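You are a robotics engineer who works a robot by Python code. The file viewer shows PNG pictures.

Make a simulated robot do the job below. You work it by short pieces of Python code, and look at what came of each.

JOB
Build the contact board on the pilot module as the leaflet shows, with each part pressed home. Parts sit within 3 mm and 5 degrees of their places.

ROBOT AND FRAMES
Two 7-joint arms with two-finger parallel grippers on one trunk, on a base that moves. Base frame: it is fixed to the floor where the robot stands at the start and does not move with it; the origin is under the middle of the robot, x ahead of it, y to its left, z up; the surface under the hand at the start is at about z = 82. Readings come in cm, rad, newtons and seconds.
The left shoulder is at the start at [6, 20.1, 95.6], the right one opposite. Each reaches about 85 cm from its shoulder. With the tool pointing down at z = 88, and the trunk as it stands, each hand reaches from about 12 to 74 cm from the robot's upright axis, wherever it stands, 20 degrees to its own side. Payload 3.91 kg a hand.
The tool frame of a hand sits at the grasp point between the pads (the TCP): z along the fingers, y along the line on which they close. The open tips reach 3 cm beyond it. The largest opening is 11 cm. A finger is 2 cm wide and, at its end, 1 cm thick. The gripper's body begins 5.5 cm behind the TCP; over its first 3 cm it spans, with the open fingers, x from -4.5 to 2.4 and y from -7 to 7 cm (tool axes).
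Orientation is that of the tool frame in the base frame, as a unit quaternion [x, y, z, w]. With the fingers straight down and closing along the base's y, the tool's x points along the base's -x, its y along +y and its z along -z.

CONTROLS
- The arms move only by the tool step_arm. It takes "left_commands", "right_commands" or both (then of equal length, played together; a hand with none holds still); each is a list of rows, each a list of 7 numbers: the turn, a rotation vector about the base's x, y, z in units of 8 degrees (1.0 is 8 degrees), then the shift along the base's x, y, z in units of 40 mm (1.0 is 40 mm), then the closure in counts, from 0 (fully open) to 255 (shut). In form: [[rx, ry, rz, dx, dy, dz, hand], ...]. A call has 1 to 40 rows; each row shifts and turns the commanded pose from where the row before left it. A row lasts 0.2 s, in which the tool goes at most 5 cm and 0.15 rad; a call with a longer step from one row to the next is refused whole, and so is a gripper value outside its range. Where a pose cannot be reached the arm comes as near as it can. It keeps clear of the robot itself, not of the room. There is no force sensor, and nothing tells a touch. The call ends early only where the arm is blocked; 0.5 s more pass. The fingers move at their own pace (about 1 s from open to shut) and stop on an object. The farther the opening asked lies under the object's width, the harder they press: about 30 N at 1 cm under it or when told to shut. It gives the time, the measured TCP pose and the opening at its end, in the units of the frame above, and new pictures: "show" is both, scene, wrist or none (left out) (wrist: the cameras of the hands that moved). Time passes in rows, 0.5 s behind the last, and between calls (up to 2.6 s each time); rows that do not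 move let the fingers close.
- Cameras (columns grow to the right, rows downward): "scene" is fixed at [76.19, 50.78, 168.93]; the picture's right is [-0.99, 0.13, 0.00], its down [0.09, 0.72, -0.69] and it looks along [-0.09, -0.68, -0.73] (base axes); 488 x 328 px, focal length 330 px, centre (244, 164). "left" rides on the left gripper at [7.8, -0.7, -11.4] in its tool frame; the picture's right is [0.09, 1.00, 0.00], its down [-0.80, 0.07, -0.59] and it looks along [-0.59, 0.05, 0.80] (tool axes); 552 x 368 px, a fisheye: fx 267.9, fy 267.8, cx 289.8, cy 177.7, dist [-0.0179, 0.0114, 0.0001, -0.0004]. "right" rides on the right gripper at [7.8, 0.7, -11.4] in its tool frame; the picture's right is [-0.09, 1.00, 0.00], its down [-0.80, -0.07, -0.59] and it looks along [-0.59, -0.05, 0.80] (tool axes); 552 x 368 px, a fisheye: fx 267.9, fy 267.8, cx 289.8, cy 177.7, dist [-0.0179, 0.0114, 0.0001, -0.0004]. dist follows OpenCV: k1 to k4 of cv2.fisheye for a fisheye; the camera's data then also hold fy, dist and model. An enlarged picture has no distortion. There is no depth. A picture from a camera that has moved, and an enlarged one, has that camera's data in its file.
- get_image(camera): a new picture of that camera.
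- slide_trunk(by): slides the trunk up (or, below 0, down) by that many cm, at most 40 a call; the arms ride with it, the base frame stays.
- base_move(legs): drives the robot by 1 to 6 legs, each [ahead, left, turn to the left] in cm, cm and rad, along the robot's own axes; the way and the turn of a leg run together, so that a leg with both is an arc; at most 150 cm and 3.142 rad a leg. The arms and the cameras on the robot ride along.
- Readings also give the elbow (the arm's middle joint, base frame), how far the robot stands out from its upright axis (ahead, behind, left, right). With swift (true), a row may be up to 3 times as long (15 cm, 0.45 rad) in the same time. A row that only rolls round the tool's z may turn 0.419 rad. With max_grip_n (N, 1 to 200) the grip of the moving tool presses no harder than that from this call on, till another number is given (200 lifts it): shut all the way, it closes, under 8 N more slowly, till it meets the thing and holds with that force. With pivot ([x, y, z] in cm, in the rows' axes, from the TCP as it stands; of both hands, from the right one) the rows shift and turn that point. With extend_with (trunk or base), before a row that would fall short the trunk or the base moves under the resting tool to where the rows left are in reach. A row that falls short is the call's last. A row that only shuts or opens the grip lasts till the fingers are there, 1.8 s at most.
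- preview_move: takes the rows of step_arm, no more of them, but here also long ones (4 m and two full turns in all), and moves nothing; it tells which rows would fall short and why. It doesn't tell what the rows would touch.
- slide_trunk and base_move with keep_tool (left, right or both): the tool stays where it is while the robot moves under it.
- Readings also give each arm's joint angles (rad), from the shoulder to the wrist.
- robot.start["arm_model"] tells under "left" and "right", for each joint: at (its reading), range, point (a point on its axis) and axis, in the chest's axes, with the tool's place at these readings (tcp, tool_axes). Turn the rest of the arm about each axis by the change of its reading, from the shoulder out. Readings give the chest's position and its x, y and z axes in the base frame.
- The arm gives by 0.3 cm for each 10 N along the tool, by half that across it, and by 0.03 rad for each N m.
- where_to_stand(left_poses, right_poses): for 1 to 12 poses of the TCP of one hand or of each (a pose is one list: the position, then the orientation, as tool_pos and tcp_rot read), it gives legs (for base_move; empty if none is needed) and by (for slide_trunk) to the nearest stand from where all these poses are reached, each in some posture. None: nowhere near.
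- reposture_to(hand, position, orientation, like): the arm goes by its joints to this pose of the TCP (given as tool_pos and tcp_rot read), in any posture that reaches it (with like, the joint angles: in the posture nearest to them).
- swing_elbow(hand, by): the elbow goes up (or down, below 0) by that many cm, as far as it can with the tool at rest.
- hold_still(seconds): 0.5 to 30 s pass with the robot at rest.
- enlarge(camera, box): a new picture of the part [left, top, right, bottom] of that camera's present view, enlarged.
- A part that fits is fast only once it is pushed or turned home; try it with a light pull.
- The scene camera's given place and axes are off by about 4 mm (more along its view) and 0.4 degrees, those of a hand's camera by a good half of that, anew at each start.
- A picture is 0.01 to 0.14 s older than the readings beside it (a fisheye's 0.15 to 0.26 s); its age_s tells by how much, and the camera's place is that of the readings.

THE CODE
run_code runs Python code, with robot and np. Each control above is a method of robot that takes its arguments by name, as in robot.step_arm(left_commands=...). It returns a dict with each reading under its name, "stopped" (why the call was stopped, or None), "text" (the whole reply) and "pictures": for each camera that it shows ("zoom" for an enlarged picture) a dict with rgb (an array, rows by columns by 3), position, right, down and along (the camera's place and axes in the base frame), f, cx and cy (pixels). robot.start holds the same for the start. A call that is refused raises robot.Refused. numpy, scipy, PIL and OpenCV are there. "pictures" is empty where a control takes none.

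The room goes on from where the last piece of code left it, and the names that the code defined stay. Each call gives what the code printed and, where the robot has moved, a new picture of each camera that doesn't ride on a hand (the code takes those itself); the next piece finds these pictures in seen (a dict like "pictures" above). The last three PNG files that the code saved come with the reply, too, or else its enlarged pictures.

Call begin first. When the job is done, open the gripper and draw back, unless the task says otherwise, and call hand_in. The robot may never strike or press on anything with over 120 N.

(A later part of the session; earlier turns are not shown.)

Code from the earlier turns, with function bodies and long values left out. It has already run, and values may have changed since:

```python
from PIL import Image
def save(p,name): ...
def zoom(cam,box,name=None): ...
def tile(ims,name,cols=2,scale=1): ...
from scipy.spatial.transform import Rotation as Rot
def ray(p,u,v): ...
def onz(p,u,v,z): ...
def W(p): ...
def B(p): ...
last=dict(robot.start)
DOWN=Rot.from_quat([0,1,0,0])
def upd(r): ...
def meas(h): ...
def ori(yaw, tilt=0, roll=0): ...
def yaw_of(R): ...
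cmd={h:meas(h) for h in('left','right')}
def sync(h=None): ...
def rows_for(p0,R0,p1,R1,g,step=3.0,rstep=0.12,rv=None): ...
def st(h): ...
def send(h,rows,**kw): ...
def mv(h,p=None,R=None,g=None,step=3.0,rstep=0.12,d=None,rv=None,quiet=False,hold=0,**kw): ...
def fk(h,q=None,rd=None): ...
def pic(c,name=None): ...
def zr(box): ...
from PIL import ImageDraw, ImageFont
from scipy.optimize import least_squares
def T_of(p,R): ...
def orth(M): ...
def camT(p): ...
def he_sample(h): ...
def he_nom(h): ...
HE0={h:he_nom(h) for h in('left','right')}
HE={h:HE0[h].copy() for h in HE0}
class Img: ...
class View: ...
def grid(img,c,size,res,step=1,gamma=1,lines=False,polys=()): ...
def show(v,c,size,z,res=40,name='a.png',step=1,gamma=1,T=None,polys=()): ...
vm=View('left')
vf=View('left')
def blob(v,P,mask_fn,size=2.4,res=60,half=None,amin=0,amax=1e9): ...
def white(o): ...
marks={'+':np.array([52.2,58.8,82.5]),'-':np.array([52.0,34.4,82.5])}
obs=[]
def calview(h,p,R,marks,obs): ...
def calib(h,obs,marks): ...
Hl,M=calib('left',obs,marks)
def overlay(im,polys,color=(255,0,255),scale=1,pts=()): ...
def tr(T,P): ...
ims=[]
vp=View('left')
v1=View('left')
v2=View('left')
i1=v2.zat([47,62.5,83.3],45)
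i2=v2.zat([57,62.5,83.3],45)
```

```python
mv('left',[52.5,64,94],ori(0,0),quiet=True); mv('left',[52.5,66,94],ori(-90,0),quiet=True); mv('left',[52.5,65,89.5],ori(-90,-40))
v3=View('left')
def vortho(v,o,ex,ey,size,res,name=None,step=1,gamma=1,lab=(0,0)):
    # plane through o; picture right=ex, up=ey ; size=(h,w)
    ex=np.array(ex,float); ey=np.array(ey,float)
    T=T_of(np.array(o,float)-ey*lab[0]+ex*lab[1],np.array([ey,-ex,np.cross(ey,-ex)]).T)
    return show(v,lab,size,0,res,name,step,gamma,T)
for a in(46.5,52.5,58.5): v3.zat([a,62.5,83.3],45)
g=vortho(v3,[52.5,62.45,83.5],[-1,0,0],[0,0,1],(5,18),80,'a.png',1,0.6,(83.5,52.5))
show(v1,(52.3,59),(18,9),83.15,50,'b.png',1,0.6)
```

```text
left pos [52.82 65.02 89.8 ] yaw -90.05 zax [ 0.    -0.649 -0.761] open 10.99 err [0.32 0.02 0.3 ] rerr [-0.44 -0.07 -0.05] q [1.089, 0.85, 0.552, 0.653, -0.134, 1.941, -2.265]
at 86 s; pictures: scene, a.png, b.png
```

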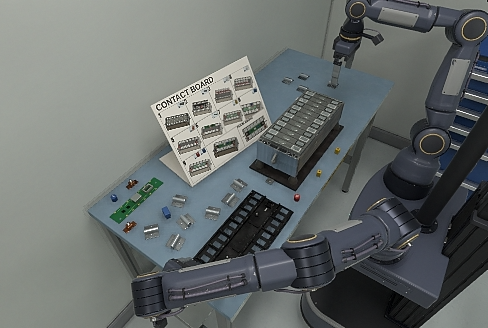

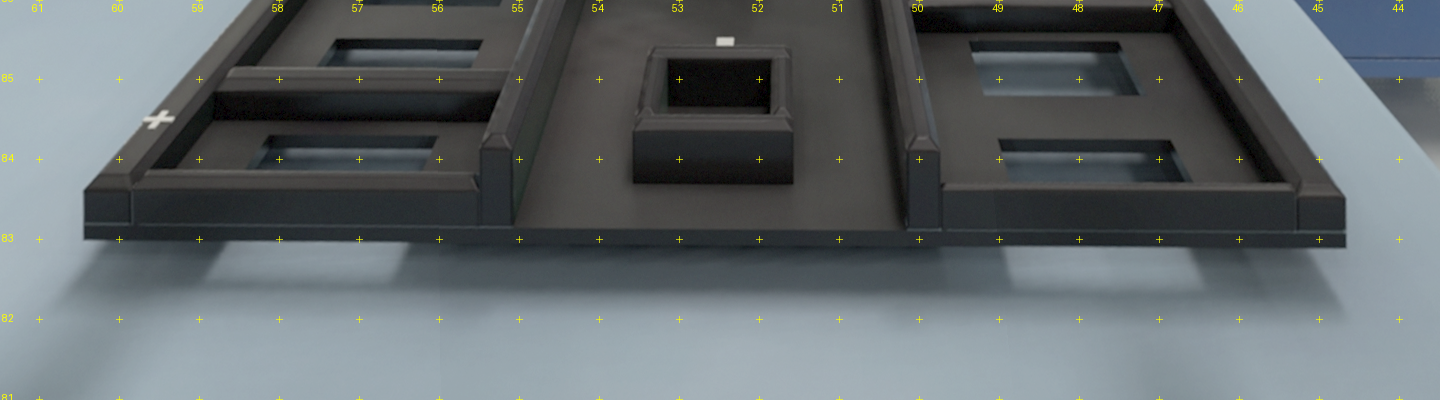

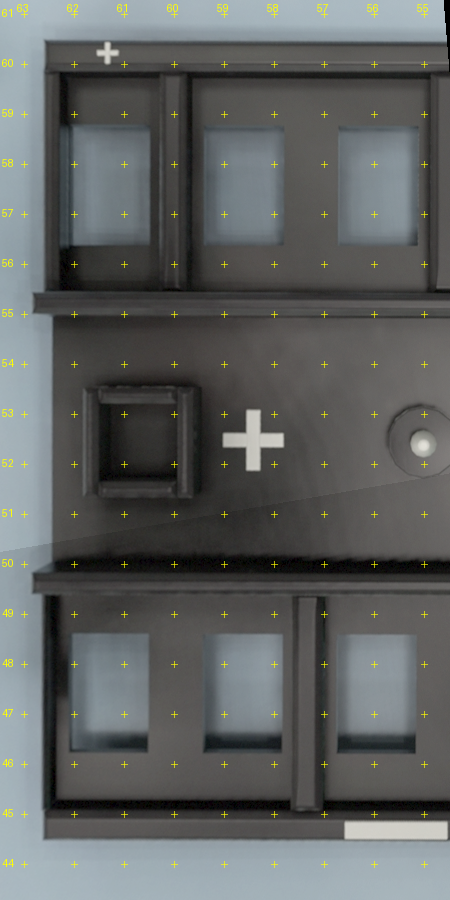

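```python
mv('left',[52.5,60,104],ori(-90,0),quiet=True)
mv('right',[45,-30,112],ori(0,0))
mv('left',[57,35,105],ori(-90,0),quiet=True)
mv('left',[57,11,104],ori(-90,0),hold=1)
vA=View('left'); vA.cover((57.2,12),(17,16),96,(3,2))
mv('left',[57,-8,104],ori(-90,0),hold=1)
vB=View('left'); vB.cover((57.2,-8),(17,16),96,(3,2))
show(vA,(57.2,13),(18,16),96,44,'a.png',1); show(vB,(57.2,-8.5),(18,16),96,44,'b.png',1)
tile([np.array(Image.open('a.png')),np.array(Image.open('b.png'))],'a.png',2); import os; os.remove('b.png')
```

```text
right pos [ 44.98 -30.16 112.15] yaw -0.24 zax [-0.001  0.004 -1.   ] open 11.02 err [-0.02 -0.16  0.15] rerr [ 0.21  0.08 -0.24] q [0.031, -0.089, -0.106, 1.422, -0.36, 1.747, -0.211]
left pos [ 56.98  11.06 104.18] yaw -89.99 zax [-0.004 -0.005 -1.   ] open 10.99 err [-0.02  0.06  0.18] rerr [-0.27  0.25  0.01] q [-0.124, 0.604, 0.756, 1.319, -0.627, 1.641, -0.684]
left pos [ 57.13  -8.15 104.28] yaw -89.99 zax [-0.003 -0.003 -1.   ] open 10.99 err [ 0.13 -0.15  0.28] rerr [-0.16  0.2   0.01] q [-0.611, 1.026, 0.682, 0.75, -0.738, 1.799, -0.522]
at 97 s; pictures: scene, a.png
```

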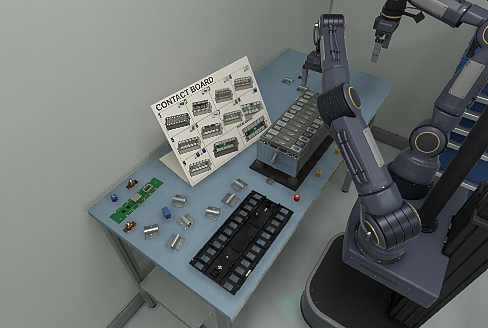

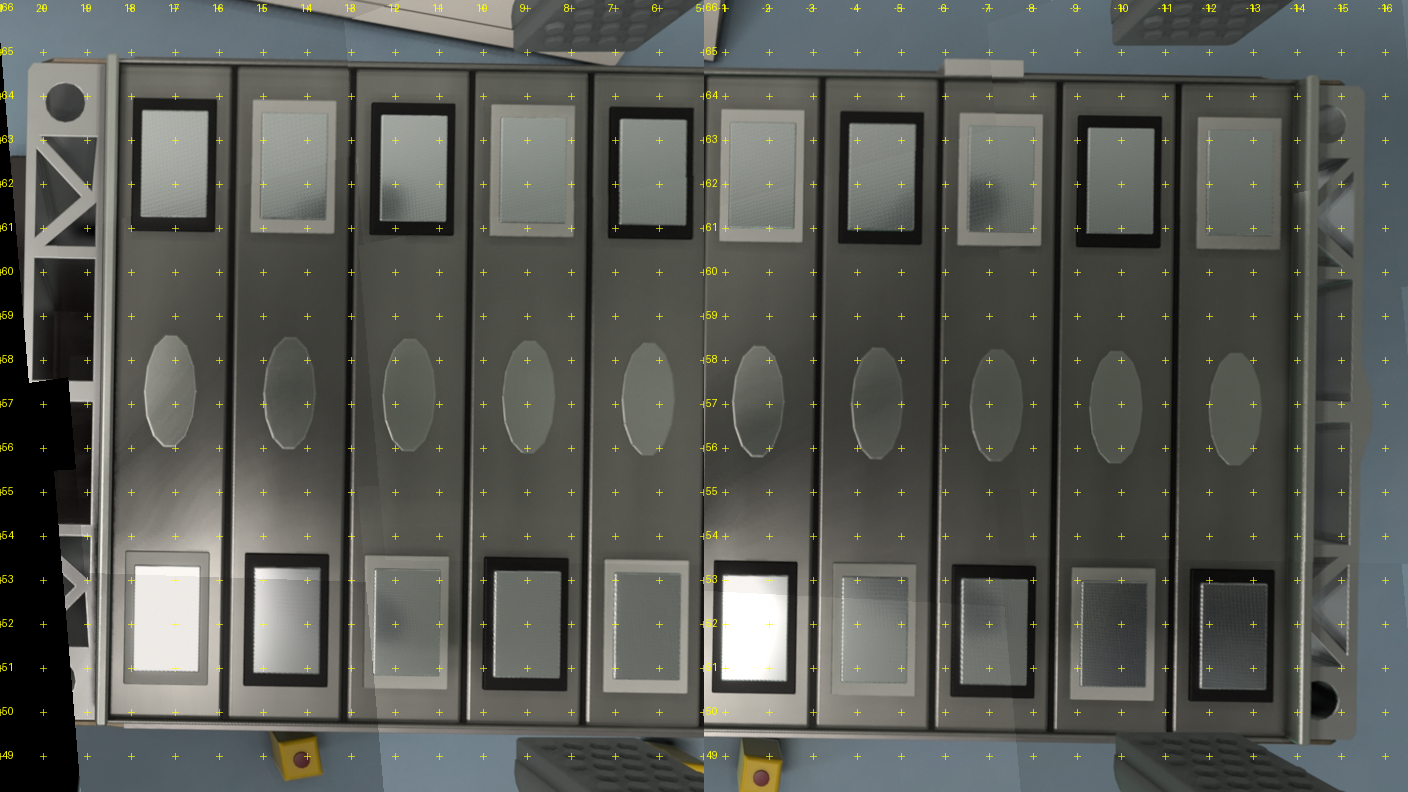

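```python
def pose(x,y,z,yaw,rx=0,ry=0): return T_of([x,y,z],Rot.from_euler('z',yaw,degrees=True)*Rot.from_euler('xy',[rx,ry],degrees=True))
def unpose(T):
    e=Rot.from_matrix(T[:3,:3]).as_euler('xyz',degrees=True); return np.r_[T[:3,3],e[2],e[0],e[1]]
def seg(p0,p1,n,pol=0,k=None,m=0.12):
    # sample points on an edge: rows [P(3),t(3),n(3),pol]; pol=+1: brighter toward n
    p0=np.array(p0,float);p1=np.array(p1,float); L=np.linalg.norm(p1-p0); t=(p1-p0)/L
    k=k or max(2,int(L/0.3)); return [np.r_[p0+t*s,t,n,pol] for s in np.linspace(m,L-m,k)]
def rect(cx,cy,z,sx,sy,pol=0,sides='0123',m=0.2):
    x0,x1,y0,y1=cx-sx/2,cx+sx/2,cy-sy/2,cy+sy/2; E=[]
    if '0' in sides:E+=seg([x1,y0,z],[x1,y1,z],[1,0,0],pol,m=m)
    if '1' in sides:E+=seg([x0,y1,z],[x1,y1,z],[0,1,0],pol,m=m)
    if '2' in sides:E+=seg([x0,y0,z],[x0,y1,z],[-1,0,0],pol,m=m)
    if '3' in sides:E+=seg([x0,y0,z],[x1,y0,z],[0,-1,0],pol,m=m)
    return E
def circ(cx,cy,z,r,pol=0,a0=0,a1=360,k=16):
    return [np.r_[cx+r*np.cos(a),cy+r*np.sin(a),z,-np.sin(a),np.cos(a),0,np.cos(a),np.sin(a),0,pol] for a in np.radians(np.linspace(a0,a1,k,endpoint=(a1-a0<360)))]
def inzoom(v,P):
    ok=np.zeros(len(P),bool)
    for im in v.zs:
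        uv=im.proj(P); H,Wd=im.rgb.shape[:2]; ok|=(uv[:,0]>6)&(uv[:,0]<Wd-6)&(uv[:,1]>6)&(uv[:,1]<H-6)
    return ok
def occl(v,P,op):
    # hidden by own fingers/body?
    if v.h=='scene': return np.zeros(len(P),bool)
    Ti=np.linalg.inv(v.Tt); Q=tr(Ti,P); c=HE[v.h][:3,3]; bad=np.zeros(len(P),bool)
    for z in np.linspace(-5.5,2.9,22):
        s=(z-c[2])/(Q[:,2]-c[2]); X=c+(Q-c)*s[:,None]; th=1.15 if z>1 else 1.9
        bad|=(s<1)&(np.abs(X[:,0])<(1.12 if z>1 else 1.4))&(np.abs(X[:,1])>op/2-0.08)&(np.abs(X[:,1])<op/2+th)
    s=(-5.3-c[2])/(Q[:,2]-c[2]); X=c+(Q-c)*s[:,None]; bad|=(X[:,0]<2.5)&(np.abs(X[:,1])<7.5)
    return bad
def find(v,E,T,w,thr=6,chan=None):
    E=np.array(E); P=tr(T,E[:,:3]); t=E[:,3:6]@T[:3,:3].T; n=E[:,6:9]@T[:3,:3].T
    ds=0.01; s=np.arange(-w-0.05,w+0.0501,ds); acc=0
    for u in(-.08,-.04,0,.04,.08):
        acc=acc+v.sample(P[:,None]+n[:,None]*s[None,:,None]+t[:,None]*u).astype(np.float32)/5
    from scipy.ndimage import gaussian_filter1d
    if chan is not None: acc=(acc@np.array(chan,float))[...,None]
    G=gaussian_filter1d(acc,2.0,axis=1,order=1)*5
    g=np.where(E[:,9:10]==0,np.linalg.norm(G,axis=2)/np.sqrt(G.shape[2]),G.mean(2)*E[:,9:10])
    sc=g*np.exp(-.5*(s/w/1.0)**2)[None]; sc[:,:5]=0; sc[:,-5:]=0
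    i=sc.argmax(1); gi=g[np.arange(len(i)),i]
    ok=(gi>thr)&(i>5)&(i<len(s)-6)&inzoom(v,P)&~occl(v,P,getattr(v,'op',11))
    Q=P+n*s[i][:,None]; o=v.Tc()[:3,3]; d=Q-o; d/=np.linalg.norm(d,axis=1)[:,None]
    return ok,o,d,Q,s[i]
def efit(views,Efn,x0,free,ws=(0.3,0.15,0.08),par0=(),thr=6,chan=None,base=np.eye(4),verbose=True,prior=None):
    # x: pose(6)+params ; Efn(params,view)->edges
    x=np.r_[np.array(x0,float),np.zeros(6-len(x0)),par0]; free=list(free); xi=x.copy()
    for w in ws:
        T=base@pose(*x[:6]); F=[find(v,Efn(x[6:],v),T,w,thr,chan) for v in views]
        def res(y):
            xx=x.copy(); xx[free]=y; T=base@pose(*xx[:6]); r=[]
            for v,(ok,o,d,Q,_) in zip(views,F):
                E=np.array(Efn(xx[6:],v))[ok]; P=tr(T,E[:,:3]); m=np.cross(d[ok],E[:,3:6]@T[:3,:3].T); m/=np.linalg.norm(m,axis=1)[:,None]
                r.append(((P-o)*m).sum(1))
            if prior: r.append(np.array([(xx[k]-xi[k])/sd*0.02 for k,sd in prior.items()]))
            return np.concatenate(r)
        s=least_squares(res,x[free],loss='cauchy',f_scale=max(0.015,w/6)); x[free]=s.x
    r=res(s.x); info=(len(r),sum(len(f[0]) for f in F),np.median(np.abs(r)),(np.abs(r)<0.03).mean())
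    if verbose: print('fit',x.round(3),'n %d/%d med %.3f in %.2f'%info)
    efit.info=info; efit.F=F
    return x
_vinit=View.__init__
def _vi(s,h):
    _vinit(s,h); s.op=last.get(h+'_opening',11)
View.__init__=_vi
def modE(par,v=None):
    pitch,row,sx,sy=par; E=[]
    for i in range(12):
        E+=rect(row*(1 if i%2==0 else -1),(5.5-i)*pitch,0,sx,sy,+1)
    return E
for vs in([vA],[vB],[vm]): efit(vs,modE,[57.09,2.25,96.1,-0.8],[0,1,2,3,7,8,9],par0=[2.7,5.15,3.0,1.9])
xm=efit([vA,vB,vm],modE,[57.09,2.25,96.1,-0.8],[0,1,2,3,6,7,8,9],par0=[2.7,5.15,3.0,1.9])
def frE(par,v=None):
    pitch,row,sx,sy=par; E=[]
    for i in range(1,11):
        for s in(1,-1): E+=rect(row*s,(5.5-i)*pitch,0,sx,sy,-1)
    return E
xf=efit([vf],frE,[52.3,46.45,83.15,-0.5],[0,1,2,3,7,8,9],par0=[2.7,5.1,2.4,1.6])
```

```text
fit [57.06   2.283 96.09  -0.885  0.     0.     2.7    5.125  3.007  1.908] n 179/384 med 0.008 in 1.00
Traceback (most recent call last):
  File "code20", line 72, in <module>
    for vs in([vA],[vB],[vm]): efit(vs,modE,[57.09,2.25,96.1,-0.8],[0,1,2,3,7,8,9],par0=[2.7,5.15,3.0,1.9])
                               ~~~~^^^^^^^^^^^^^^^^^^^^^^^^^^^^^^^^^^^^^^^^^^^^^^^^^^^^^^^^^^^^^^^^^^^^^^^^
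  File "code20", line 58, in efit
    s=least_squares(res,x[free],loss='cauchy',f_scale=max(0.015,w/6)); x[free]=s.x
  File "code20", line 54, in res
    E=np.array(Efn(xx[6:],v))[ok]; P=tr(T,E[:,:3]); m=np.cross(d[ok],E[:,3:6]@T[:3,:3].T); m/=np.linalg.norm(m,axis=1)[:,None]
      ~~~~~~~~~~~~~~~~~~~~~~~^^^^
IndexError: boolean index did not match indexed array along axis 0; size of axis is 1632 but size of corresponding boolean axis is 384
at 97 s; pictures: none, as the robot has not moved
```

```python
def rect(cx,cy,z,sx,sy,pol=0,sides='0123',m=0.2,k=6):
    x0,x1,y0,y1=cx-sx/2,cx+sx/2,cy-sy/2,cy+sy/2; E=[]
    if '0' in sides:E+=seg([x1,y0,z],[x1,y1,z],[1,0,0],pol,k,m)
    if '1' in sides:E+=seg([x0,y1,z],[x1,y1,z],[0,1,0],pol,k,m)
    if '2' in sides:E+=seg([x0,y0,z],[x0,y1,z],[-1,0,0],pol,k,m)
    if '3' in sides:E+=seg([x0,y0,z],[x1,y0,z],[0,-1,0],pol,k,m)
    return E
for vs in([vA],[vB],[vm]): efit(vs,modE,[57.09,2.25,96.1,-0.8],[0,1,2,3,7,8,9],par0=[2.7,5.15,3.0,1.9])
xm=efit([vA,vB,vm],modE,[57.09,2.25,96.1,-0.8],[0,1,2,3,6,7,8,9],par0=[2.7,5.15,3.0,1.9])
def frE(par,v=None):
    pitch,row,sx,sy=par; E=[]
    for i in range(1,11):
        for s in(1,-1): E+=rect(row*s,(5.5-i)*pitch,0,sx,sy,-1)
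    return E
xf=efit([vf],frE,[52.3,46.45,83.15,-0.5],[0,1,2,3,7,8,9],par0=[2.7,5.1,2.4,1.6])
mv('left',[57,10,106],ori(-90,0),quiet=True); mv('left',[57,14,106],ori(0,0),quiet=True)
mv('left',[52,17,101.5],ori(0,-40),hold=1)
vC=View('left'); i1=vC.zat([50,18.3,96],40)
mv('left',[55,2,104],ori(0,-20),quiet=True); mv('left',[52,-11,101.5],ori(0,-40),hold=1)
vD=View('left'); i2=vD.zat([49.6,-14,96],40)
tile([vortho(vC,[49.85,18,95.5],[0,-1,0],[0,0,1],(6,8),80,None,1,0.8,(95.5,18)),vortho(vD,[49.45,-13,95.5],[0,-1,0],[0,0,1],(6,8),80,None,1,0.8,(95.5,-13)),i1.rgb[::-1,::-1],vD.full.rgb[::-1,::-1]],'a.png',2)
```

```text
fit [57.055  2.286 96.096 -0.915  0.     0.     2.7    5.122  3.007  1.906] n 135/288 med 0.003 in 1.00
fit [57.131  2.318 96.054 -0.912  0.     0.     2.7    5.118  3.004  1.91 ] n 135/288 med 0.003 in 1.00
fit [57.255  2.019 96.066 -0.808  0.     0.     2.7    5.115  3.     1.902] n 256/288 med 0.008 in 0.93
fit [57.173  2.321 96.142 -0.822  0.     0.     2.694  5.024  2.988  1.9  ] n 313/864 med 0.010 in 0.94
fit [52.367 46.398 83.05  -0.79   0.     0.     2.7    5.049  2.233  1.503] n 414/480 med 0.009 in 0.75
left pos [ 52.05  17.11 101.72] yaw -0.15 zax [ 0.648 -0.004 -0.762] open 10.99 err [0.05 0.11 0.22] rerr [-0.14 -0.37 -0.15] q [-0.293, 0.028, 0.422, 2.121, -0.984, 0.857, 1.21]
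left pos [ 52.04 -11.   101.72] yaw -0.32 zax [ 0.65  -0.002 -0.76 ] open 10.99 err [ 0.04 -0.    0.22] rerr [ 0.13 -0.55 -0.32] q [-0.862, 0.784, 0.429, 1.433, -1.155, 1.29, 1.59]
at 106 s; pictures: scene, a.png
```

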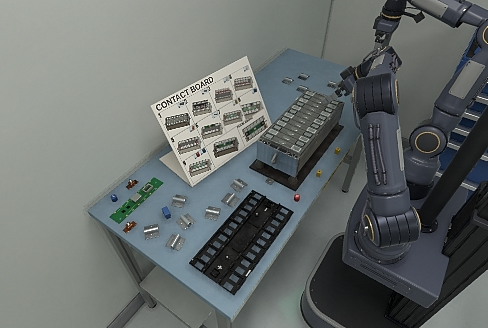

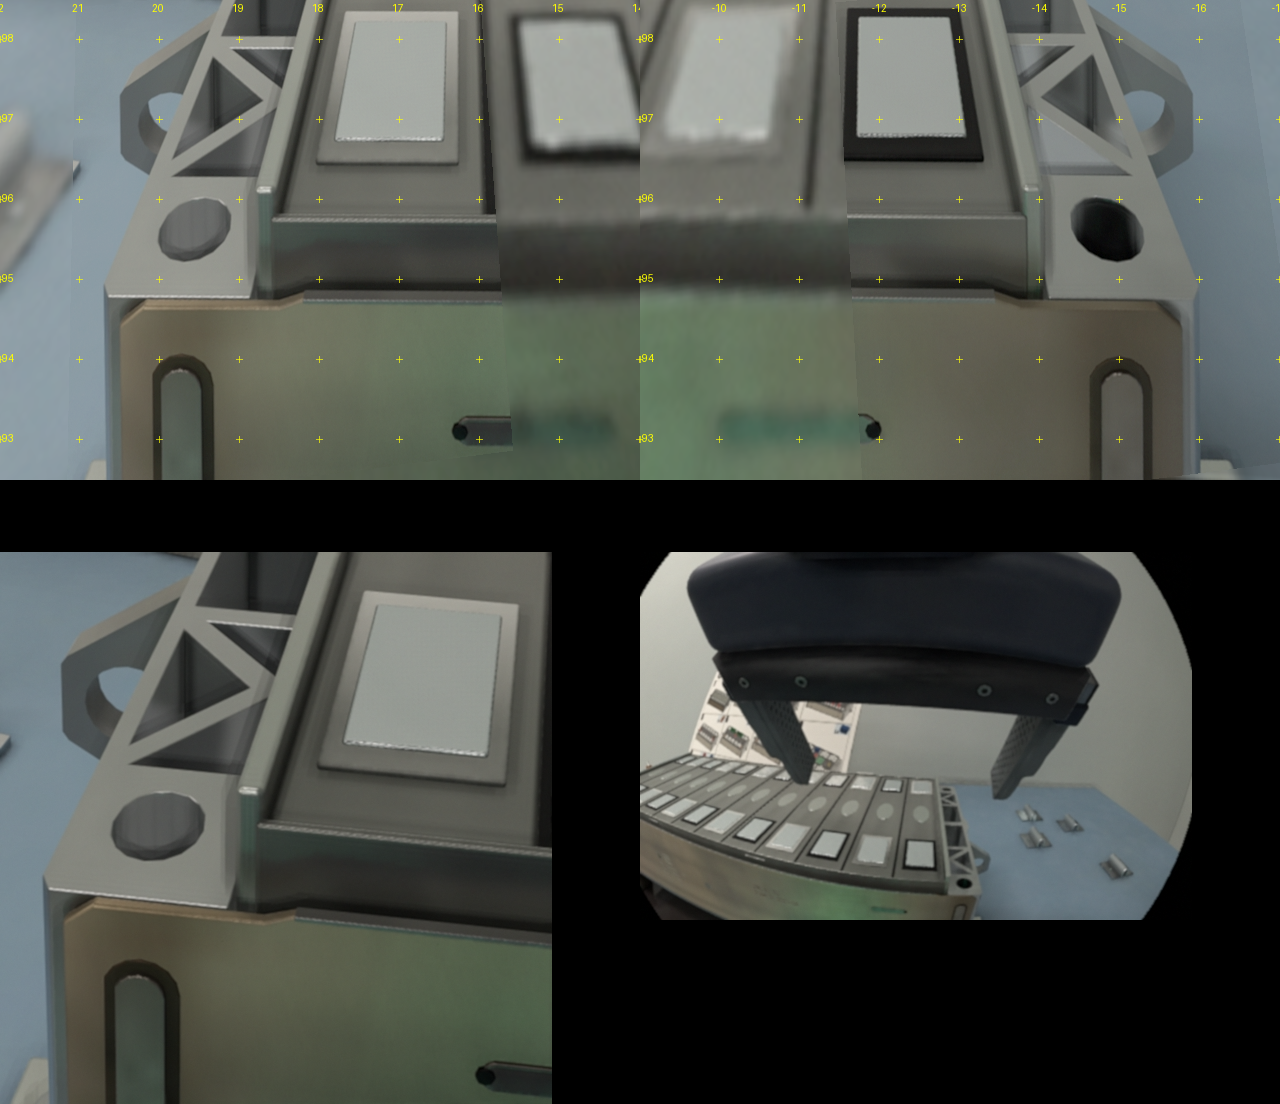

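```python
def padE(par,v=None):
    sx,sy,hz=par; E=[]
    for i in range(12):
        s=(1 if i%2==0 else -1)
        E+=rect(5.12*s,(5.5-i)*2.7,0,3.0,1.9,+1)+rect(5.12*s,(5.5-i)*2.7,hz,sx,sy,-1)
    return E
for vs in([vA],[vB]): efit(vs,padE,[57.09,2.3,96.07,-0.9],[0,1,2,3,6,7,8],par0=[2.4,1.5,0.05],ws=(.12,.08))
def winE(T0,idx=range(12),pol=-1):
    def f(par,v):
        row,sx,sy,th=par; c=tr(np.linalg.inv(T0),v.Tc()[:3,3]); E=[]
        for i in idx:
            for s in(1,-1):
                x,y=row*s,(5.5-i)*2.7
                for sd,vis in (('0',c[0]<x+1.15),('2',c[0]>x-1.15),('1',c[1]<y+.8),('3',c[1]>y-.8)):
                    E+=rect(x,y,-th if vis else 0,sx,sy,pol,sd,k=5)
        return E
    return f
T0=pose(52.37,46.4,83.1,-0.8)
xf=efit([vf],winE(T0,range(1,11)),[52.37,46.4,83.1,-0.8],[0,1,2,3,6,7,8,9],par0=[5.1,2.3,1.55,0.2])
mv('left',[52,-8,106],ori(0,-20),quiet=True); mv('left',[50,30,106],ori(0,0),quiet=True); mv('left',[47,46,96],ori(0,-20),quiet=True); mv('left',[47,46,89],ori(0,-45),hold=1)
vE=View('left')
for l in (33,40,46,52,59): vE.zat([44.6,l,83],40)
g=vortho(vE,[44.55,46.4,83],[-0.014,-1,0],[0,0,1],(4,36),42,'a.png',1,0.6,(83,46.4))
Tf=pose(*xf[:6]); show(vf,(0,0),(17,34),0,44,'b.png',1,0.6,Tf)
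```

```text
fit [57.057  2.288 96.103 -0.895  0.     0.     2.395  1.49   0.072] n 266/576 med 0.007 in 1.00
fit [57.131  2.314 96.046 -0.918  0.     0.     2.399  1.497  0.068] n 270/576 med 0.002 in 1.00
fit [52.36  46.432 83.079 -0.78   0.     0.     5.075  2.301  1.571  0.531] n 322/400 med 0.007 in 0.90
left pos [47.09 46.11 89.39] yaw -0.38 zax [ 0.709 -0.004 -0.705] open 10.99 err [0.09 0.11 0.39] rerr [ 0.08 -0.19 -0.38] q [-0.274, -0.227, -0.944, 2.37, 0.824, 0.166, -1.653]
at 115 s; pictures: scene, a.png, b.png
```

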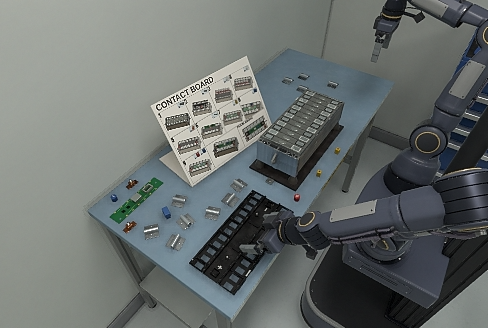

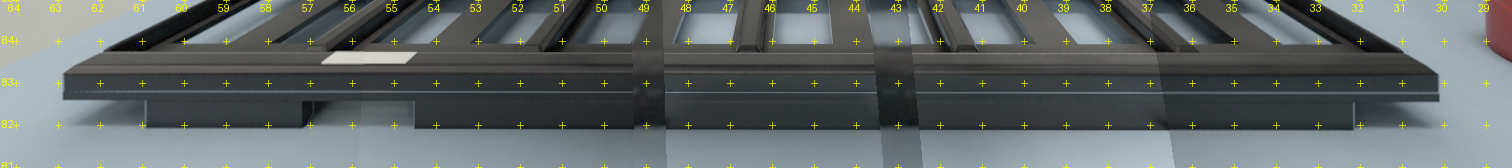

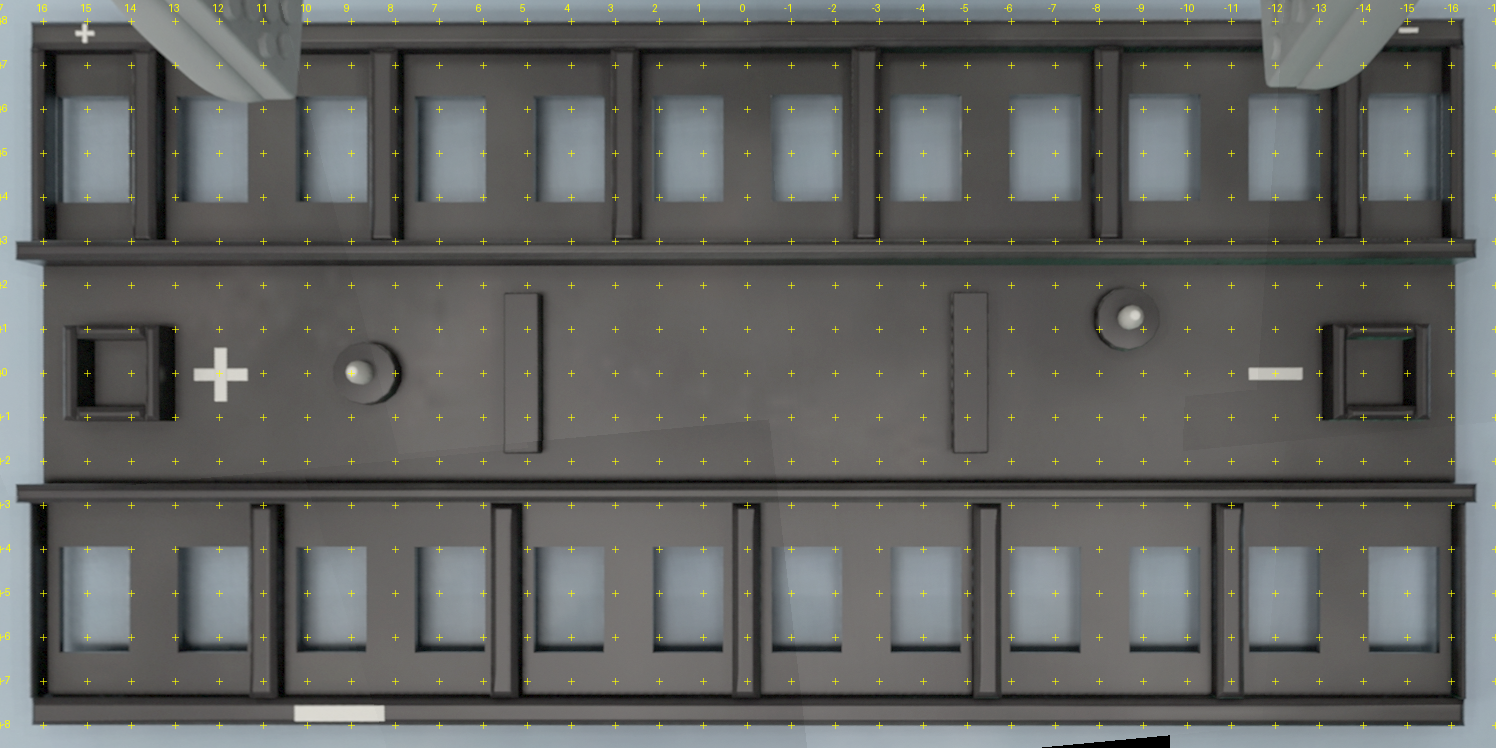

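```python
def G(o): return int(round(255-o/11*255))
def wE(idx,pol=0):
    def f(par,v):
        row,sx,sy=par if len(par) else (5.1,2.4,1.6); E=[]
        for i in idx:
            for s in(1,-1): E+=rect(row*s,(5.5-i)*2.7,0,sx,sy,pol,k=5)
        return E
    return f
xf=efit([vf],wE(range(1,11),-1),[52.37,46.4,83.1,-0.8],[0,1,2,3,6,7,8],par0=[5.1,2.4,1.6],ws=(.1,.05))
mv('left',[52.4,46.4,95],ori(0,0),quiet=True)
mv('left',[52.4,46.4,89],ori(89.2,0),g=G(7.2),hold=2)
def rel(v,x): return np.linalg.inv(v.Tt)@pose(*x[:6])
def relp(v,x):
    # object in 'upright tool' axes: x=away from camera, y=tool y, z=up
    return unpose(T_of([0,0,0],DOWN)@rel(v,x))
v=View('left'); v.cover((52.4,44.5),(16,13),83.1,(2,2))
x=efit([v],wE(range(4,9),-1),xf[:4],[0,1,2,3,4,5],ws=(.3,.12,.06)); print(relp(v,x))
show(v,(0,-2),(17,16),0,44,'a.png',1,0.6,pose(*x[:6]))
```

```text
fit [52.358 46.417 83.059 -0.73   0.     0.     5.135  2.415  1.547] n 255/400 med 0.008 in 0.91
left pos [52.58 46.33 89.49] yaw 89.14 zax [-0.     0.009 -1.   ] open 7.21 err [ 0.18 -0.07  0.49] rerr [ 0.51  0.02 -0.06] q [0.208, 0.244, -0.161, 1.763, -0.347, 1.033, 1.361]
fit [52.292 46.591 83.232 -0.949 -0.278 -0.258] n 88/200 med 0.003 in 0.97
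[  0.164   0.374  -6.188 -89.967  -0.832  -0.289]
at 120 s; pictures: scene, a.png
```

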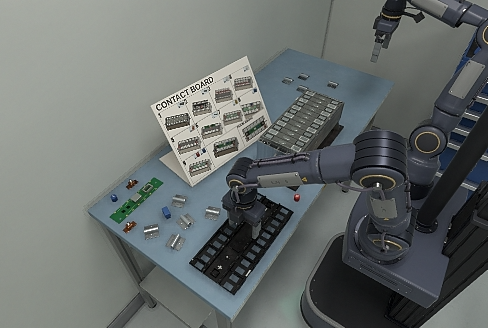

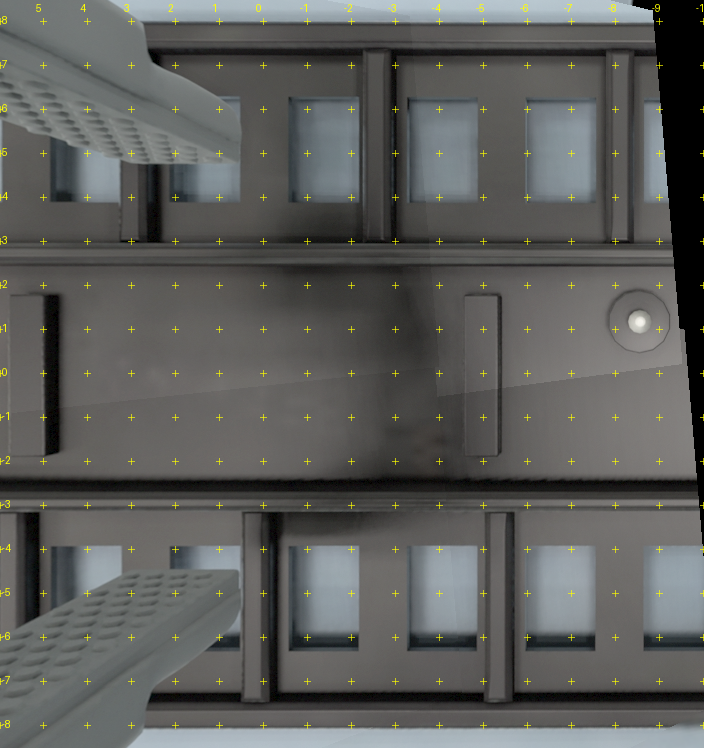

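```python
def corr(h,v,p,R=None,gain=1.0,**kw):
    # move so that the tool, as estimated in view v, gets to p,R
    pc,Rc=v.cmd; dp=np.array(p,float)-v.Tt[:3,3]
    Rn=Rc if R is None else Rot.from_rotvec((R*Rot.from_matrix(v.Tt[:3,:3]).inv()).as_rotvec()*gain)*Rc
    kw.setdefault('quiet',True)
    return mv(h,pc+dp,Rn,**kw)
def look_fr(x0,side=-1,free=(0,1,2,3),idx=range(3,9),verbose=False):
    v=View('left'); T=pose(*x0[:6]); c=tr(T,[0,2.5*side,0]); v.cover(c,(15,13),c[2],(2,2))
    x=efit([v],wE(idx,-1),list(x0[:4])+[0,0],free,ws=(.3,.12,.06),verbose=verbose); return v,x
x=efit([v],wE(range(4,9),-1),xf[:4],[0,1,2,3],ws=(.3,.12,.06))
for hgt in (4.6,4.0,3.75):
    corr('left',v,x[:3]+[0,0,hgt],ori(x[3]+90),step=1,hold=1)
    v,x=look_fr(x); print(cmd['left'][0].round(2),v.Tt[:3,3].round(2),x[:4].round(2),relp(v,x).round(2),efit.info)
im=v.zat(tr(v.Tt,[0,3.6,3]),40); im2=v.zat(tr(v.Tt,[0,-3.6,3]),40); tile([im2.rgb,im.rgb],'a.png')
```

```text
fit [52.295 46.595 83.246 -0.937  0.     0.   ] n 89/200 med 0.005 in 0.97
[52.03 46.63 87.43] [52.16 46.57 87.89] [52.23 46.56 83.23 -0.83] [ -0.02  -0.06  -4.66 -89.92  -0.12   0.04] (85, 240, np.float64(0.002976054135419126), np.float64(1.0))
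[52.1  46.62 86.77] [52.38 46.55 87.15] [52.3  46.62 82.95 -0.88] [  0.09   0.08  -4.2  -89.93   0.27  -0.04] (77, 240, np.float64(0.004775676750861102), np.float64(0.948051948051948))
[52.02 46.7  86.32] [52.26 46.71 86.67] [52.3  46.7  82.87 -0.88] [  0.01  -0.04  -3.8  -89.96   0.29  -0.06] (78, 240, np.float64(0.00583318204914951), np.float64(0.9871794871794872))
at 122 s; pictures: scene, a.png
```

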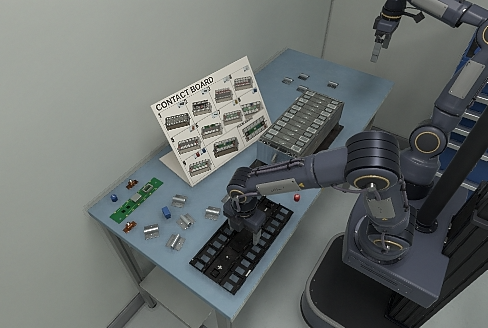

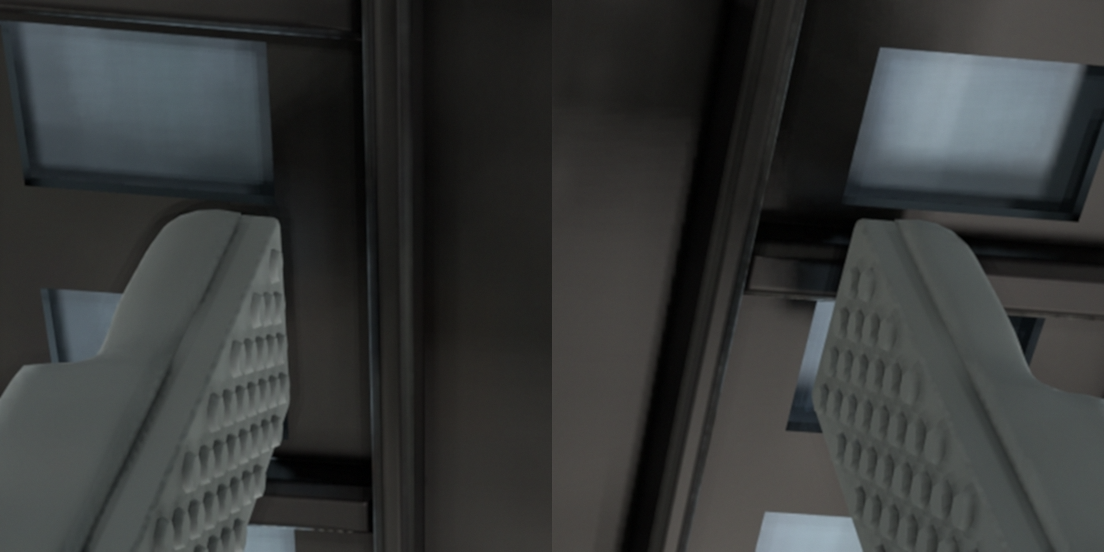

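```python
FW=[3.9,6.3,0.8]
def wC(T0,idx=range(12),pol=-1):
    def f(par,v):
        xi,xo,hy=par if len(par) else FW; c=tr(np.linalg.inv(T0),v.Tc()[:3,3]); E=[]
        for i in idx:
            for s in(1,-1):
                x,y=(xi+xo)/2*s,(5.5-i)*2.7
                for sd,vis in (('0',c[0]<5.1*s+1.2+.3),('2',c[0]>5.1*s-1.2-.3),('1',c[1]<y+.8+.3),('3',c[1]>y-.8-.3)):
                    if not vis: E+=rect(x,y,0,xo-xi,2*hy,pol,sd,k=8)
        return E
    return f
xf=efit([vf],wC(T0,range(1,11)),[52.37,46.4,83.1,-0.8],[0,1,2,3,6,7,8],par0=FW,ws=(.1,.05))
efit([v],wC(T0,range(3,9)),x[:4],[0,1,2,3,6,8],par0=FW,ws=(.15,.05))
x=efit([v],wC(T0,range(3,9)),x[:4],[0,1,2,3],ws=(.15,.05)); print(relp(v,x))
```

```text
fit [ 52.355  46.431  83.111  -0.745   0.      0.      3.92  423.474   0.794] n 264/304 med 0.006 in 0.98
fit [ 52.087  32.891  82.803  -0.841   0.      0.      3.92    6.3   -13.013] n 96/176 med 0.001 in 1.00
fit [52.292 46.683 82.874 -0.832  0.     0.   ] n 88/176 med 0.001 in 1.00
[ -0.009  -0.033  -3.792 -89.918   0.289  -0.06 ]
at 122 s; pictures: none, as the robot has not moved
```

```python
FW=[3.92,6.3,0.8]
def look_fr(x0,side=-1,free=(0,1,2,3),idx=range(3,9),verbose=False):
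    v=View('left'); T=pose(*x0[:6]); c=tr(T,[0,2.5*side,0]); v.cover(c,(15,13),c[2],(2,2))
    x=efit([v],wC(T,idx),list(x0[:4])+[0,0],free,ws=(.3,.12,.05),verbose=verbose); return v,x
prev=relp(v,x)[2]
for k in range(6):
    mv('left',d=[0,0,-0.1],quiet=True,hold=1)
    v,x=look_fr(x); rp=relp(v,x); print(cmd['left'][0].round(2),v.Tt[:3,3].round(2),x[:4].round(2),rp.round(3),np.round(efit.info,3))
    if rp[2]-prev<0.03 and k>0: break
    prev=rp[2]
im=v.zat(tr(v.Tt,[0,3.6,3]),40); im2=v.zat(tr(v.Tt,[0,-3.6,3]),40); tile([im2.rgb,im.rgb],'a.png')
```

```text
[52.02 46.7  86.22] [52.28 46.67 86.63] [52.33 46.5  83.05 -0.82] [ -0.154  -0.049  -3.578 -89.911   0.255   0.031] [ 89.    176.      0.001   1.   ]
[52.02 46.7  86.12] [52.13 46.66 86.51] [52.17 46.54 83.04 -0.84] [ -0.113  -0.04   -3.461 -89.908   0.217   0.04 ] [ 87.    176.      0.001   1.   ]
[52.02 46.7  86.02] [52.18 46.74 86.45] [52.27 46.57 83.09 -0.8 ] [ -0.15   -0.091  -3.359 -89.917   0.257  -0.02 ] [ 86. 176.   0.   1.]
[52.02 46.7  85.92] [52.19 46.71 86.41] [52.28 46.55 83.11 -0.86] [ -0.153  -0.104  -3.298 -89.961   0.236  -0.122] [ 86. 176.   0.   1.]
[52.02 46.7  85.82] [52.19 46.72 86.41] [52.29 46.55 83.12 -0.79] [ -0.147  -0.113  -3.289 -89.879   0.248  -0.162] [ 86.    176.      0.001   1.   ]
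at 125 s; pictures: scene, a.png
```

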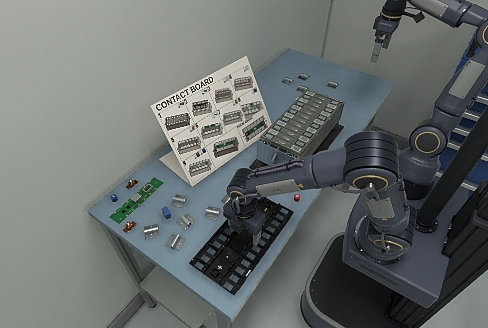

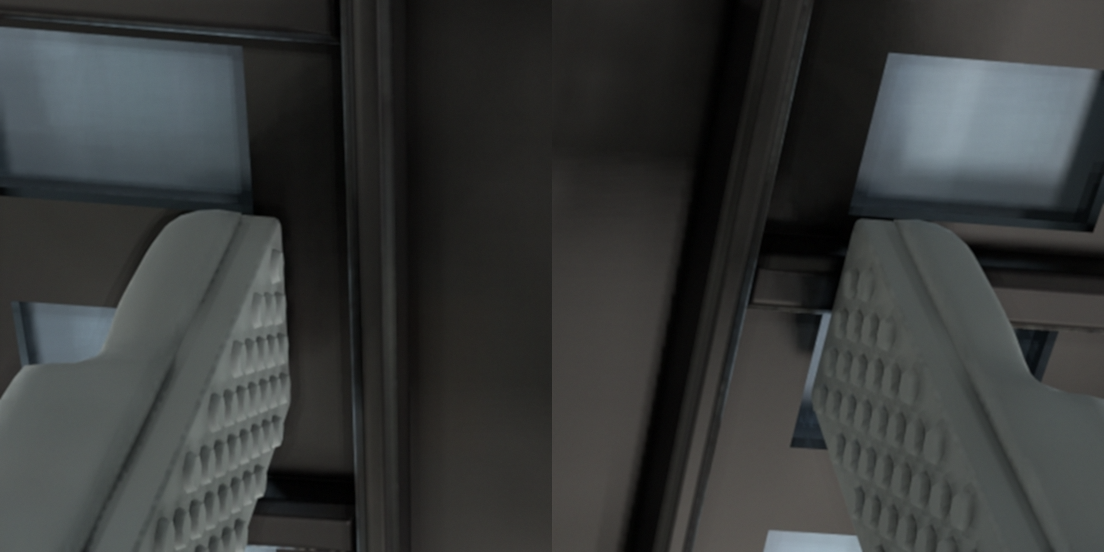

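```python
def rep(tag):
    global v,x
    v,x=look_fr(x); print(tag,last['time_s'],cmd['left'][0].round(2),v.Tt[:3,3].round(2),x[:4].round(2),relp(v,x).round(3))
rep('now')
for dz,hold in((0.8,0),(-0.5,1),(0.5,2),(-0.5,0)):
    mv('left',d=[0,0,dz],quiet=True,hold=hold); rep('moved %g hold %d'%(dz,hold))
    upd(robot.hold_still(seconds=0.5)); rep('  +0.5')
    upd(robot.hold_still(seconds=1)); rep('  +1.5')
save(pic('left'),'a.png')
```

```text
now 124.7 [52.02 46.7  85.82] [52.19 46.72 86.41] [52.29 46.55 83.12 -0.79] [ -0.147  -0.113  -3.29  -89.884   0.248  -0.162]
moved 0.8 hold 0 125.4 [52.02 46.7  86.62] [52.14 46.71 86.93] [52.25 46.44 83.13 -0.76] [ -0.262  -0.101  -3.808 -89.889  -0.006   0.112]
  +0.5 125.9 [52.02 46.7  86.62] [52.13 46.71 86.96] [52.21 46.53 83.06 -0.75] [ -0.177  -0.079  -3.897 -89.888  -0.021   0.198]
  +1.5 126.9 [52.02 46.7  86.62] [52.13 46.71 86.96] [52.21 46.53 83.08 -0.77] [ -0.179  -0.075  -3.882 -89.908   0.      0.143]
moved -0.5 hold 1 127.6 [52.02 46.7  86.12] [52.3  46.7  86.49] [52.33 46.44 83.08 -0.79] [ -0.265  -0.021  -3.404 -89.883  -0.077   0.216]
  +0.5 128.1 [52.02 46.7  86.12] [52.33 46.7  86.49] [52.34 46.5  83.09 -0.79] [ -0.2     0.001  -3.398 -89.873  -0.08    0.216]
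  +1.5 129.1 [52.02 46.7  86.12] [52.32 46.7  86.49] [52.33 46.51 83.09 -0.78] [ -0.2    -0.     -3.399 -89.873  -0.077   0.215]
moved 0.5 hold 2 129.8 [52.02 46.7  86.62] [52.24 46.62 86.86] [52.36 46.53 82.98 -0.83] [ -0.095  -0.108  -3.879 -89.913  -0.024   0.121]
  +0.5 130.3 [52.02 46.7  86.62] [52.26 46.62 86.85] [52.34 46.53 83.01 -0.8 ] [ -0.092  -0.069  -3.838 -89.894  -0.042   0.18 ]
  +1.5 131.3 [52.02 46.7  86.62] [52.26 46.62 86.85] [52.34 46.53 83.02 -0.8 ] [ -0.091  -0.07   -3.834 -89.887  -0.041   0.179]
moved -0.5 hold 0 132.0 [52.02 46.7  86.12] [52.33 46.65 86.46] [52.34 46.49 83.13 -0.8 ] [ -0.165  -0.007  -3.326 -89.88   -0.005   0.141]
  +0.5 132.5 [52.02 46.7  86.12] [52.34 46.66 86.47] [52.37 46.48 83.11 -0.81] [ -0.179  -0.027  -3.355 -89.889  -0.008   0.137]
  +1.5 133.5 [52.02 46.7  86.12] [52.34 46.66 86.47] [52.37 46.48 83.11 -0.82] [ -0.18   -0.03   -3.362 -89.902  -0.008   0.137]
at 133 s; pictures: scene, a.png
```

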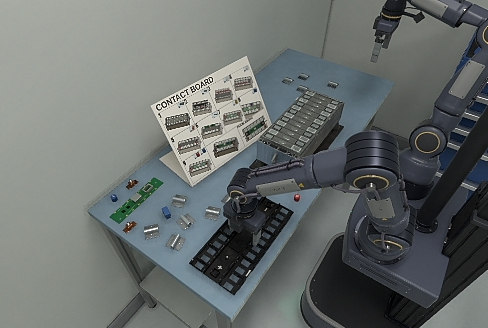

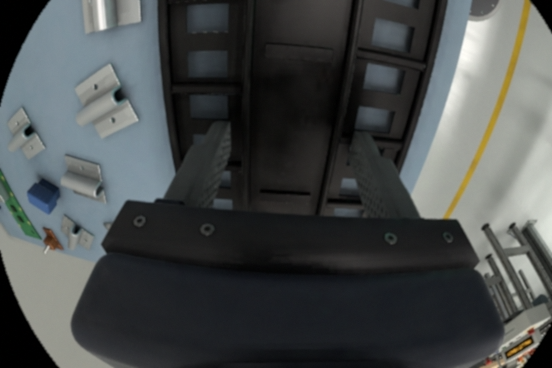

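```python
def settle(t=0.6): upd(robot.hold_still(seconds=t))
def V(h,t=0.6):
    if t: settle(t)
    return View(h)
def look_fr(x0,side=-1,free=(0,1,2,3),idx=range(3,9),verbose=False):
    v=V('left'); T=pose(*x0[:6]); c=tr(T,[0,2.5*side,0]); v.cover(c,(15,13),c[2],(2,2))
    x=efit([v],wC(T,idx),list(x0[:4])+[0,0],free,ws=(.3,.12,.05),verbose=verbose); return v,x
mv('left',d=[0,-0.15,0],quiet=True); rep('pre')
mv('left',g=G(6.2),quiet=True); mv('left',g=255,hold=2); rep('shut')
mv('left',d=[0,0,1.5],step=0.4); x[2]+=1.5
v,x=look_fr(x,free=(0,1,2,3,4,5),verbose=True); print(relp(v,x),last['left_opening'])
z=zoom('scene',[175,180,305,305]); tile([z['rgb'],v.full.rgb],'a.png')
```

```text
pre 134.5 [52.02 46.55 86.12] [52.27 46.42 86.5 ] [52.31 46.43 83.11 -0.83] [  0.012  -0.032  -3.388 -89.869  -0.03    0.211]
left pos [52.11 46.68 86.55] yaw 89.14 zax [-0.003 -0.001 -1.   ] open 5.66 err [0.09 0.13 0.43] rerr [ 0.34  0.17 -0.25] q [0.234, 0.283, -0.178, 1.806, -0.339, 0.942, 1.342]
shut 137.1 [52.02 46.55 86.12] [52.19 46.63 86.51] [52.16 46.66 83.16 -0.79] [  0.032   0.023  -3.347 -89.884   0.     -0.109]
left pos [52.15 46.59 87.98] yaw 89.14 zax [-0.003 -0.001 -1.   ] open 5.66 err [0.14 0.04 0.36] rerr [ 0.34  0.17 -0.25] q [0.222, 0.258, -0.173, 1.789, -0.337, 0.99, 1.342]
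fit [52.166 46.594 84.581 -0.799  0.084 -0.335] n 67/176 med 0.000 in 1.00
[  0.029   0.02   -3.342 -89.974   0.048  -0.452] 5.66
at 139 s; pictures: scene, a.png
```

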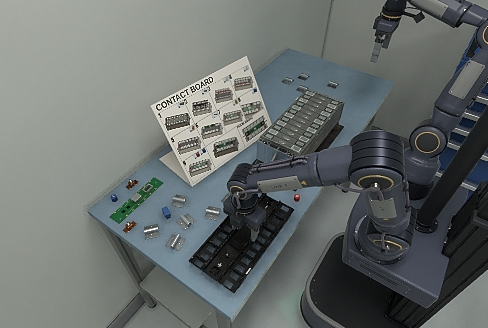

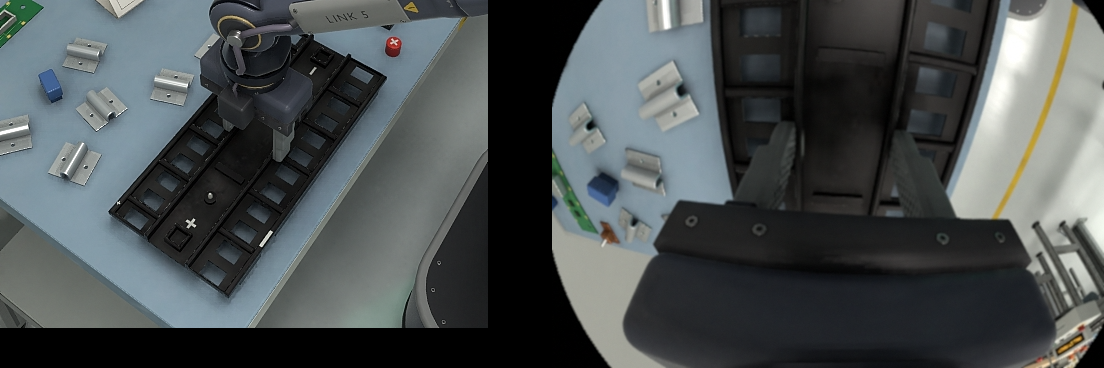

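```python
Trel=rel(v,x)
mv('left',[52,46,103],step=1.5,quiet=True)
mv('left',[52,43,103],ori(0),rstep=0.07,quiet=True); mv('left',[52,40,103],ori(-90.9),rstep=0.07)
mv('left',[57,2.3,102.5],step=2.0)
v=V('left'); x0=unpose(v.Tt@Trel); print(x0)
def look_held(verbose=True):
    v=V('left'); T=v.Tt@Trel; x0=unpose(T); c=tr(T,[0,-2.5,0]); v.cover(c,(17,13),c[2],(2,2))
    x=efit([v],wC(T,range(3,9),0),x0,[0,1,2,3,4,5],ws=(.08,.04),verbose=verbose); return v,x
v,x=look_held(); print(relp(v,x))
show(v,(0,-2),(18,16),0,44,'a.png',1,0.7,pose(*x[:6]))
```

```text
left pos [ 52.22  39.76 103.35] yaw -91.12 zax [-0.008 -0.007 -1.   ] open 5.66 err [ 0.22 -0.24  0.35] rerr [-0.43  0.45 -0.21] q [0.126, 0.089, 0.087, 1.578, -0.353, 1.477, -1.59]
left pos [ 57.21   2.05 102.99] yaw -91.01 zax [-0.008 -0.007 -1.   ] open 5.66 err [ 0.21 -0.25  0.49] rerr [-0.43  0.45 -0.11] q [-0.511, 0.716, 0.363, 1.157, -0.461, 1.578, -0.702]
[ 57.25    2.03   99.657 179.033   0.429  -0.854]
fit [ 57.259   2.022  99.66  178.948   0.774  -1.078] n 67/176 med 0.001 in 1.00
[  0.033   0.026  -3.334 -90.056   0.392  -0.673]
at 158 s; pictures: scene, a.png
```

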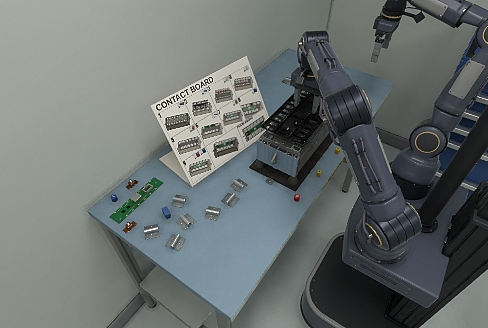

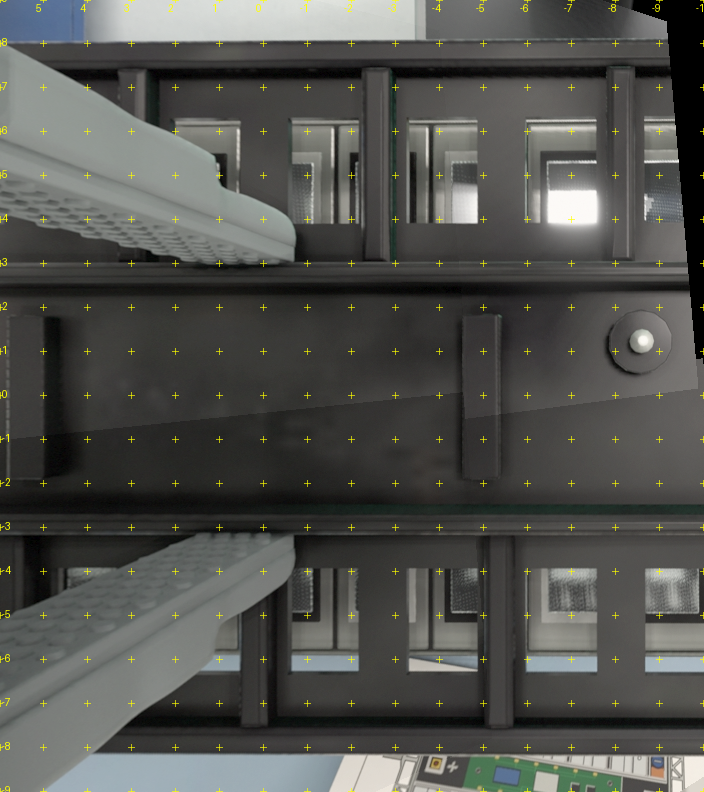

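```python
def thru(v,Tf,Tm):
    c=v.Tc()[:3,3]
    E=np.array(padE([2.4,1.5,0.07])); P=tr(Tm,E[:,:3]); Ti=np.linalg.inv(Tf); Q=tr(Ti,P); cc=tr(Ti,c); ok=np.ones(len(E),bool)
    for z in(0,-0.22):
        X=cc+(Q-cc)*((z-cc[2])/(Q[:,2]-cc[2]))[:,None]
        ok&=(np.abs(np.abs(X[:,0])-5.1)<1.2-.13)&(np.abs((X[:,1]%2.7)-1.35)<.8-.13)
    return E[ok]
def fit_mod_thru(v,xfr,xm0,free=(0,1,2,3)):
    x=np.array(xm0[:6],float)
    for w in(.25,.1,.05):
        E=thru(v,pose(*xfr[:6]),pose(*x[:6])); x=efit([v],lambda p,v:E,x,free,ws=(w,),verbose=(w==.05))
    return x
xM=np.array([57.09,2.3,96.07,-0.91,0,0])
xm=fit_mod_thru(v,x,xM)
def inmod(xm,x): return unpose(np.linalg.inv(pose(*xm[:6]))@pose(*x[:6])@pose(0,0,0,180))
print(inmod(xm,x))
for hgt in (2.0,1.7):
    Trel=rel(v,x)
    Tt=pose(*xm[:4])@pose(0,0,hgt,180)@np.linalg.inv(Trel)
    corr('left',v,Tt[:3,3],Rot.from_matrix(Tt[:3,:3]),step=0.7)
    v,x=look_held(); xm=fit_mod_thru(v,x,xM); print(inmod(xm,x),relp(v,x))
a=zoom('scene',[245,125,315,172]); b=zoom('scene',[285,80,355,127])
tile([a['rgb'],b['rgb']],'a.png',2,1.5)
```

```text
fit [57.129  2.156 96.104 -0.853  0.     0.   ] n 62/141 med 0.007 in 1.00
[ 0.132 -0.131  3.557 -0.199 -0.774  1.078]
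fit [ 57.01    2.217  97.967 179.06   -0.468   0.161] n 75/176 med 0.001 in 1.00
fit [57.029  2.252 96.019 -0.75   0.     0.   ] n 62/163 med 0.003 in 1.00
[-0.018 -0.035  1.948 -0.19   0.468 -0.161] [  0.032   0.02   -3.351 -90.048   0.094  -0.601]
fit [ 57.151   2.321  97.822 179.078   0.313   0.135] n 77/176 med 0.000 in 1.00
fit [57.082  2.275 96.1   -0.755  0.     0.   ] n 58/150 med 0.008 in 1.00
[ 0.069  0.047  1.722 -0.167 -0.313 -0.135] [  0.034   0.02   -3.348 -90.023   0.152  -0.446]
at 161 s; pictures: scene, a.png
```

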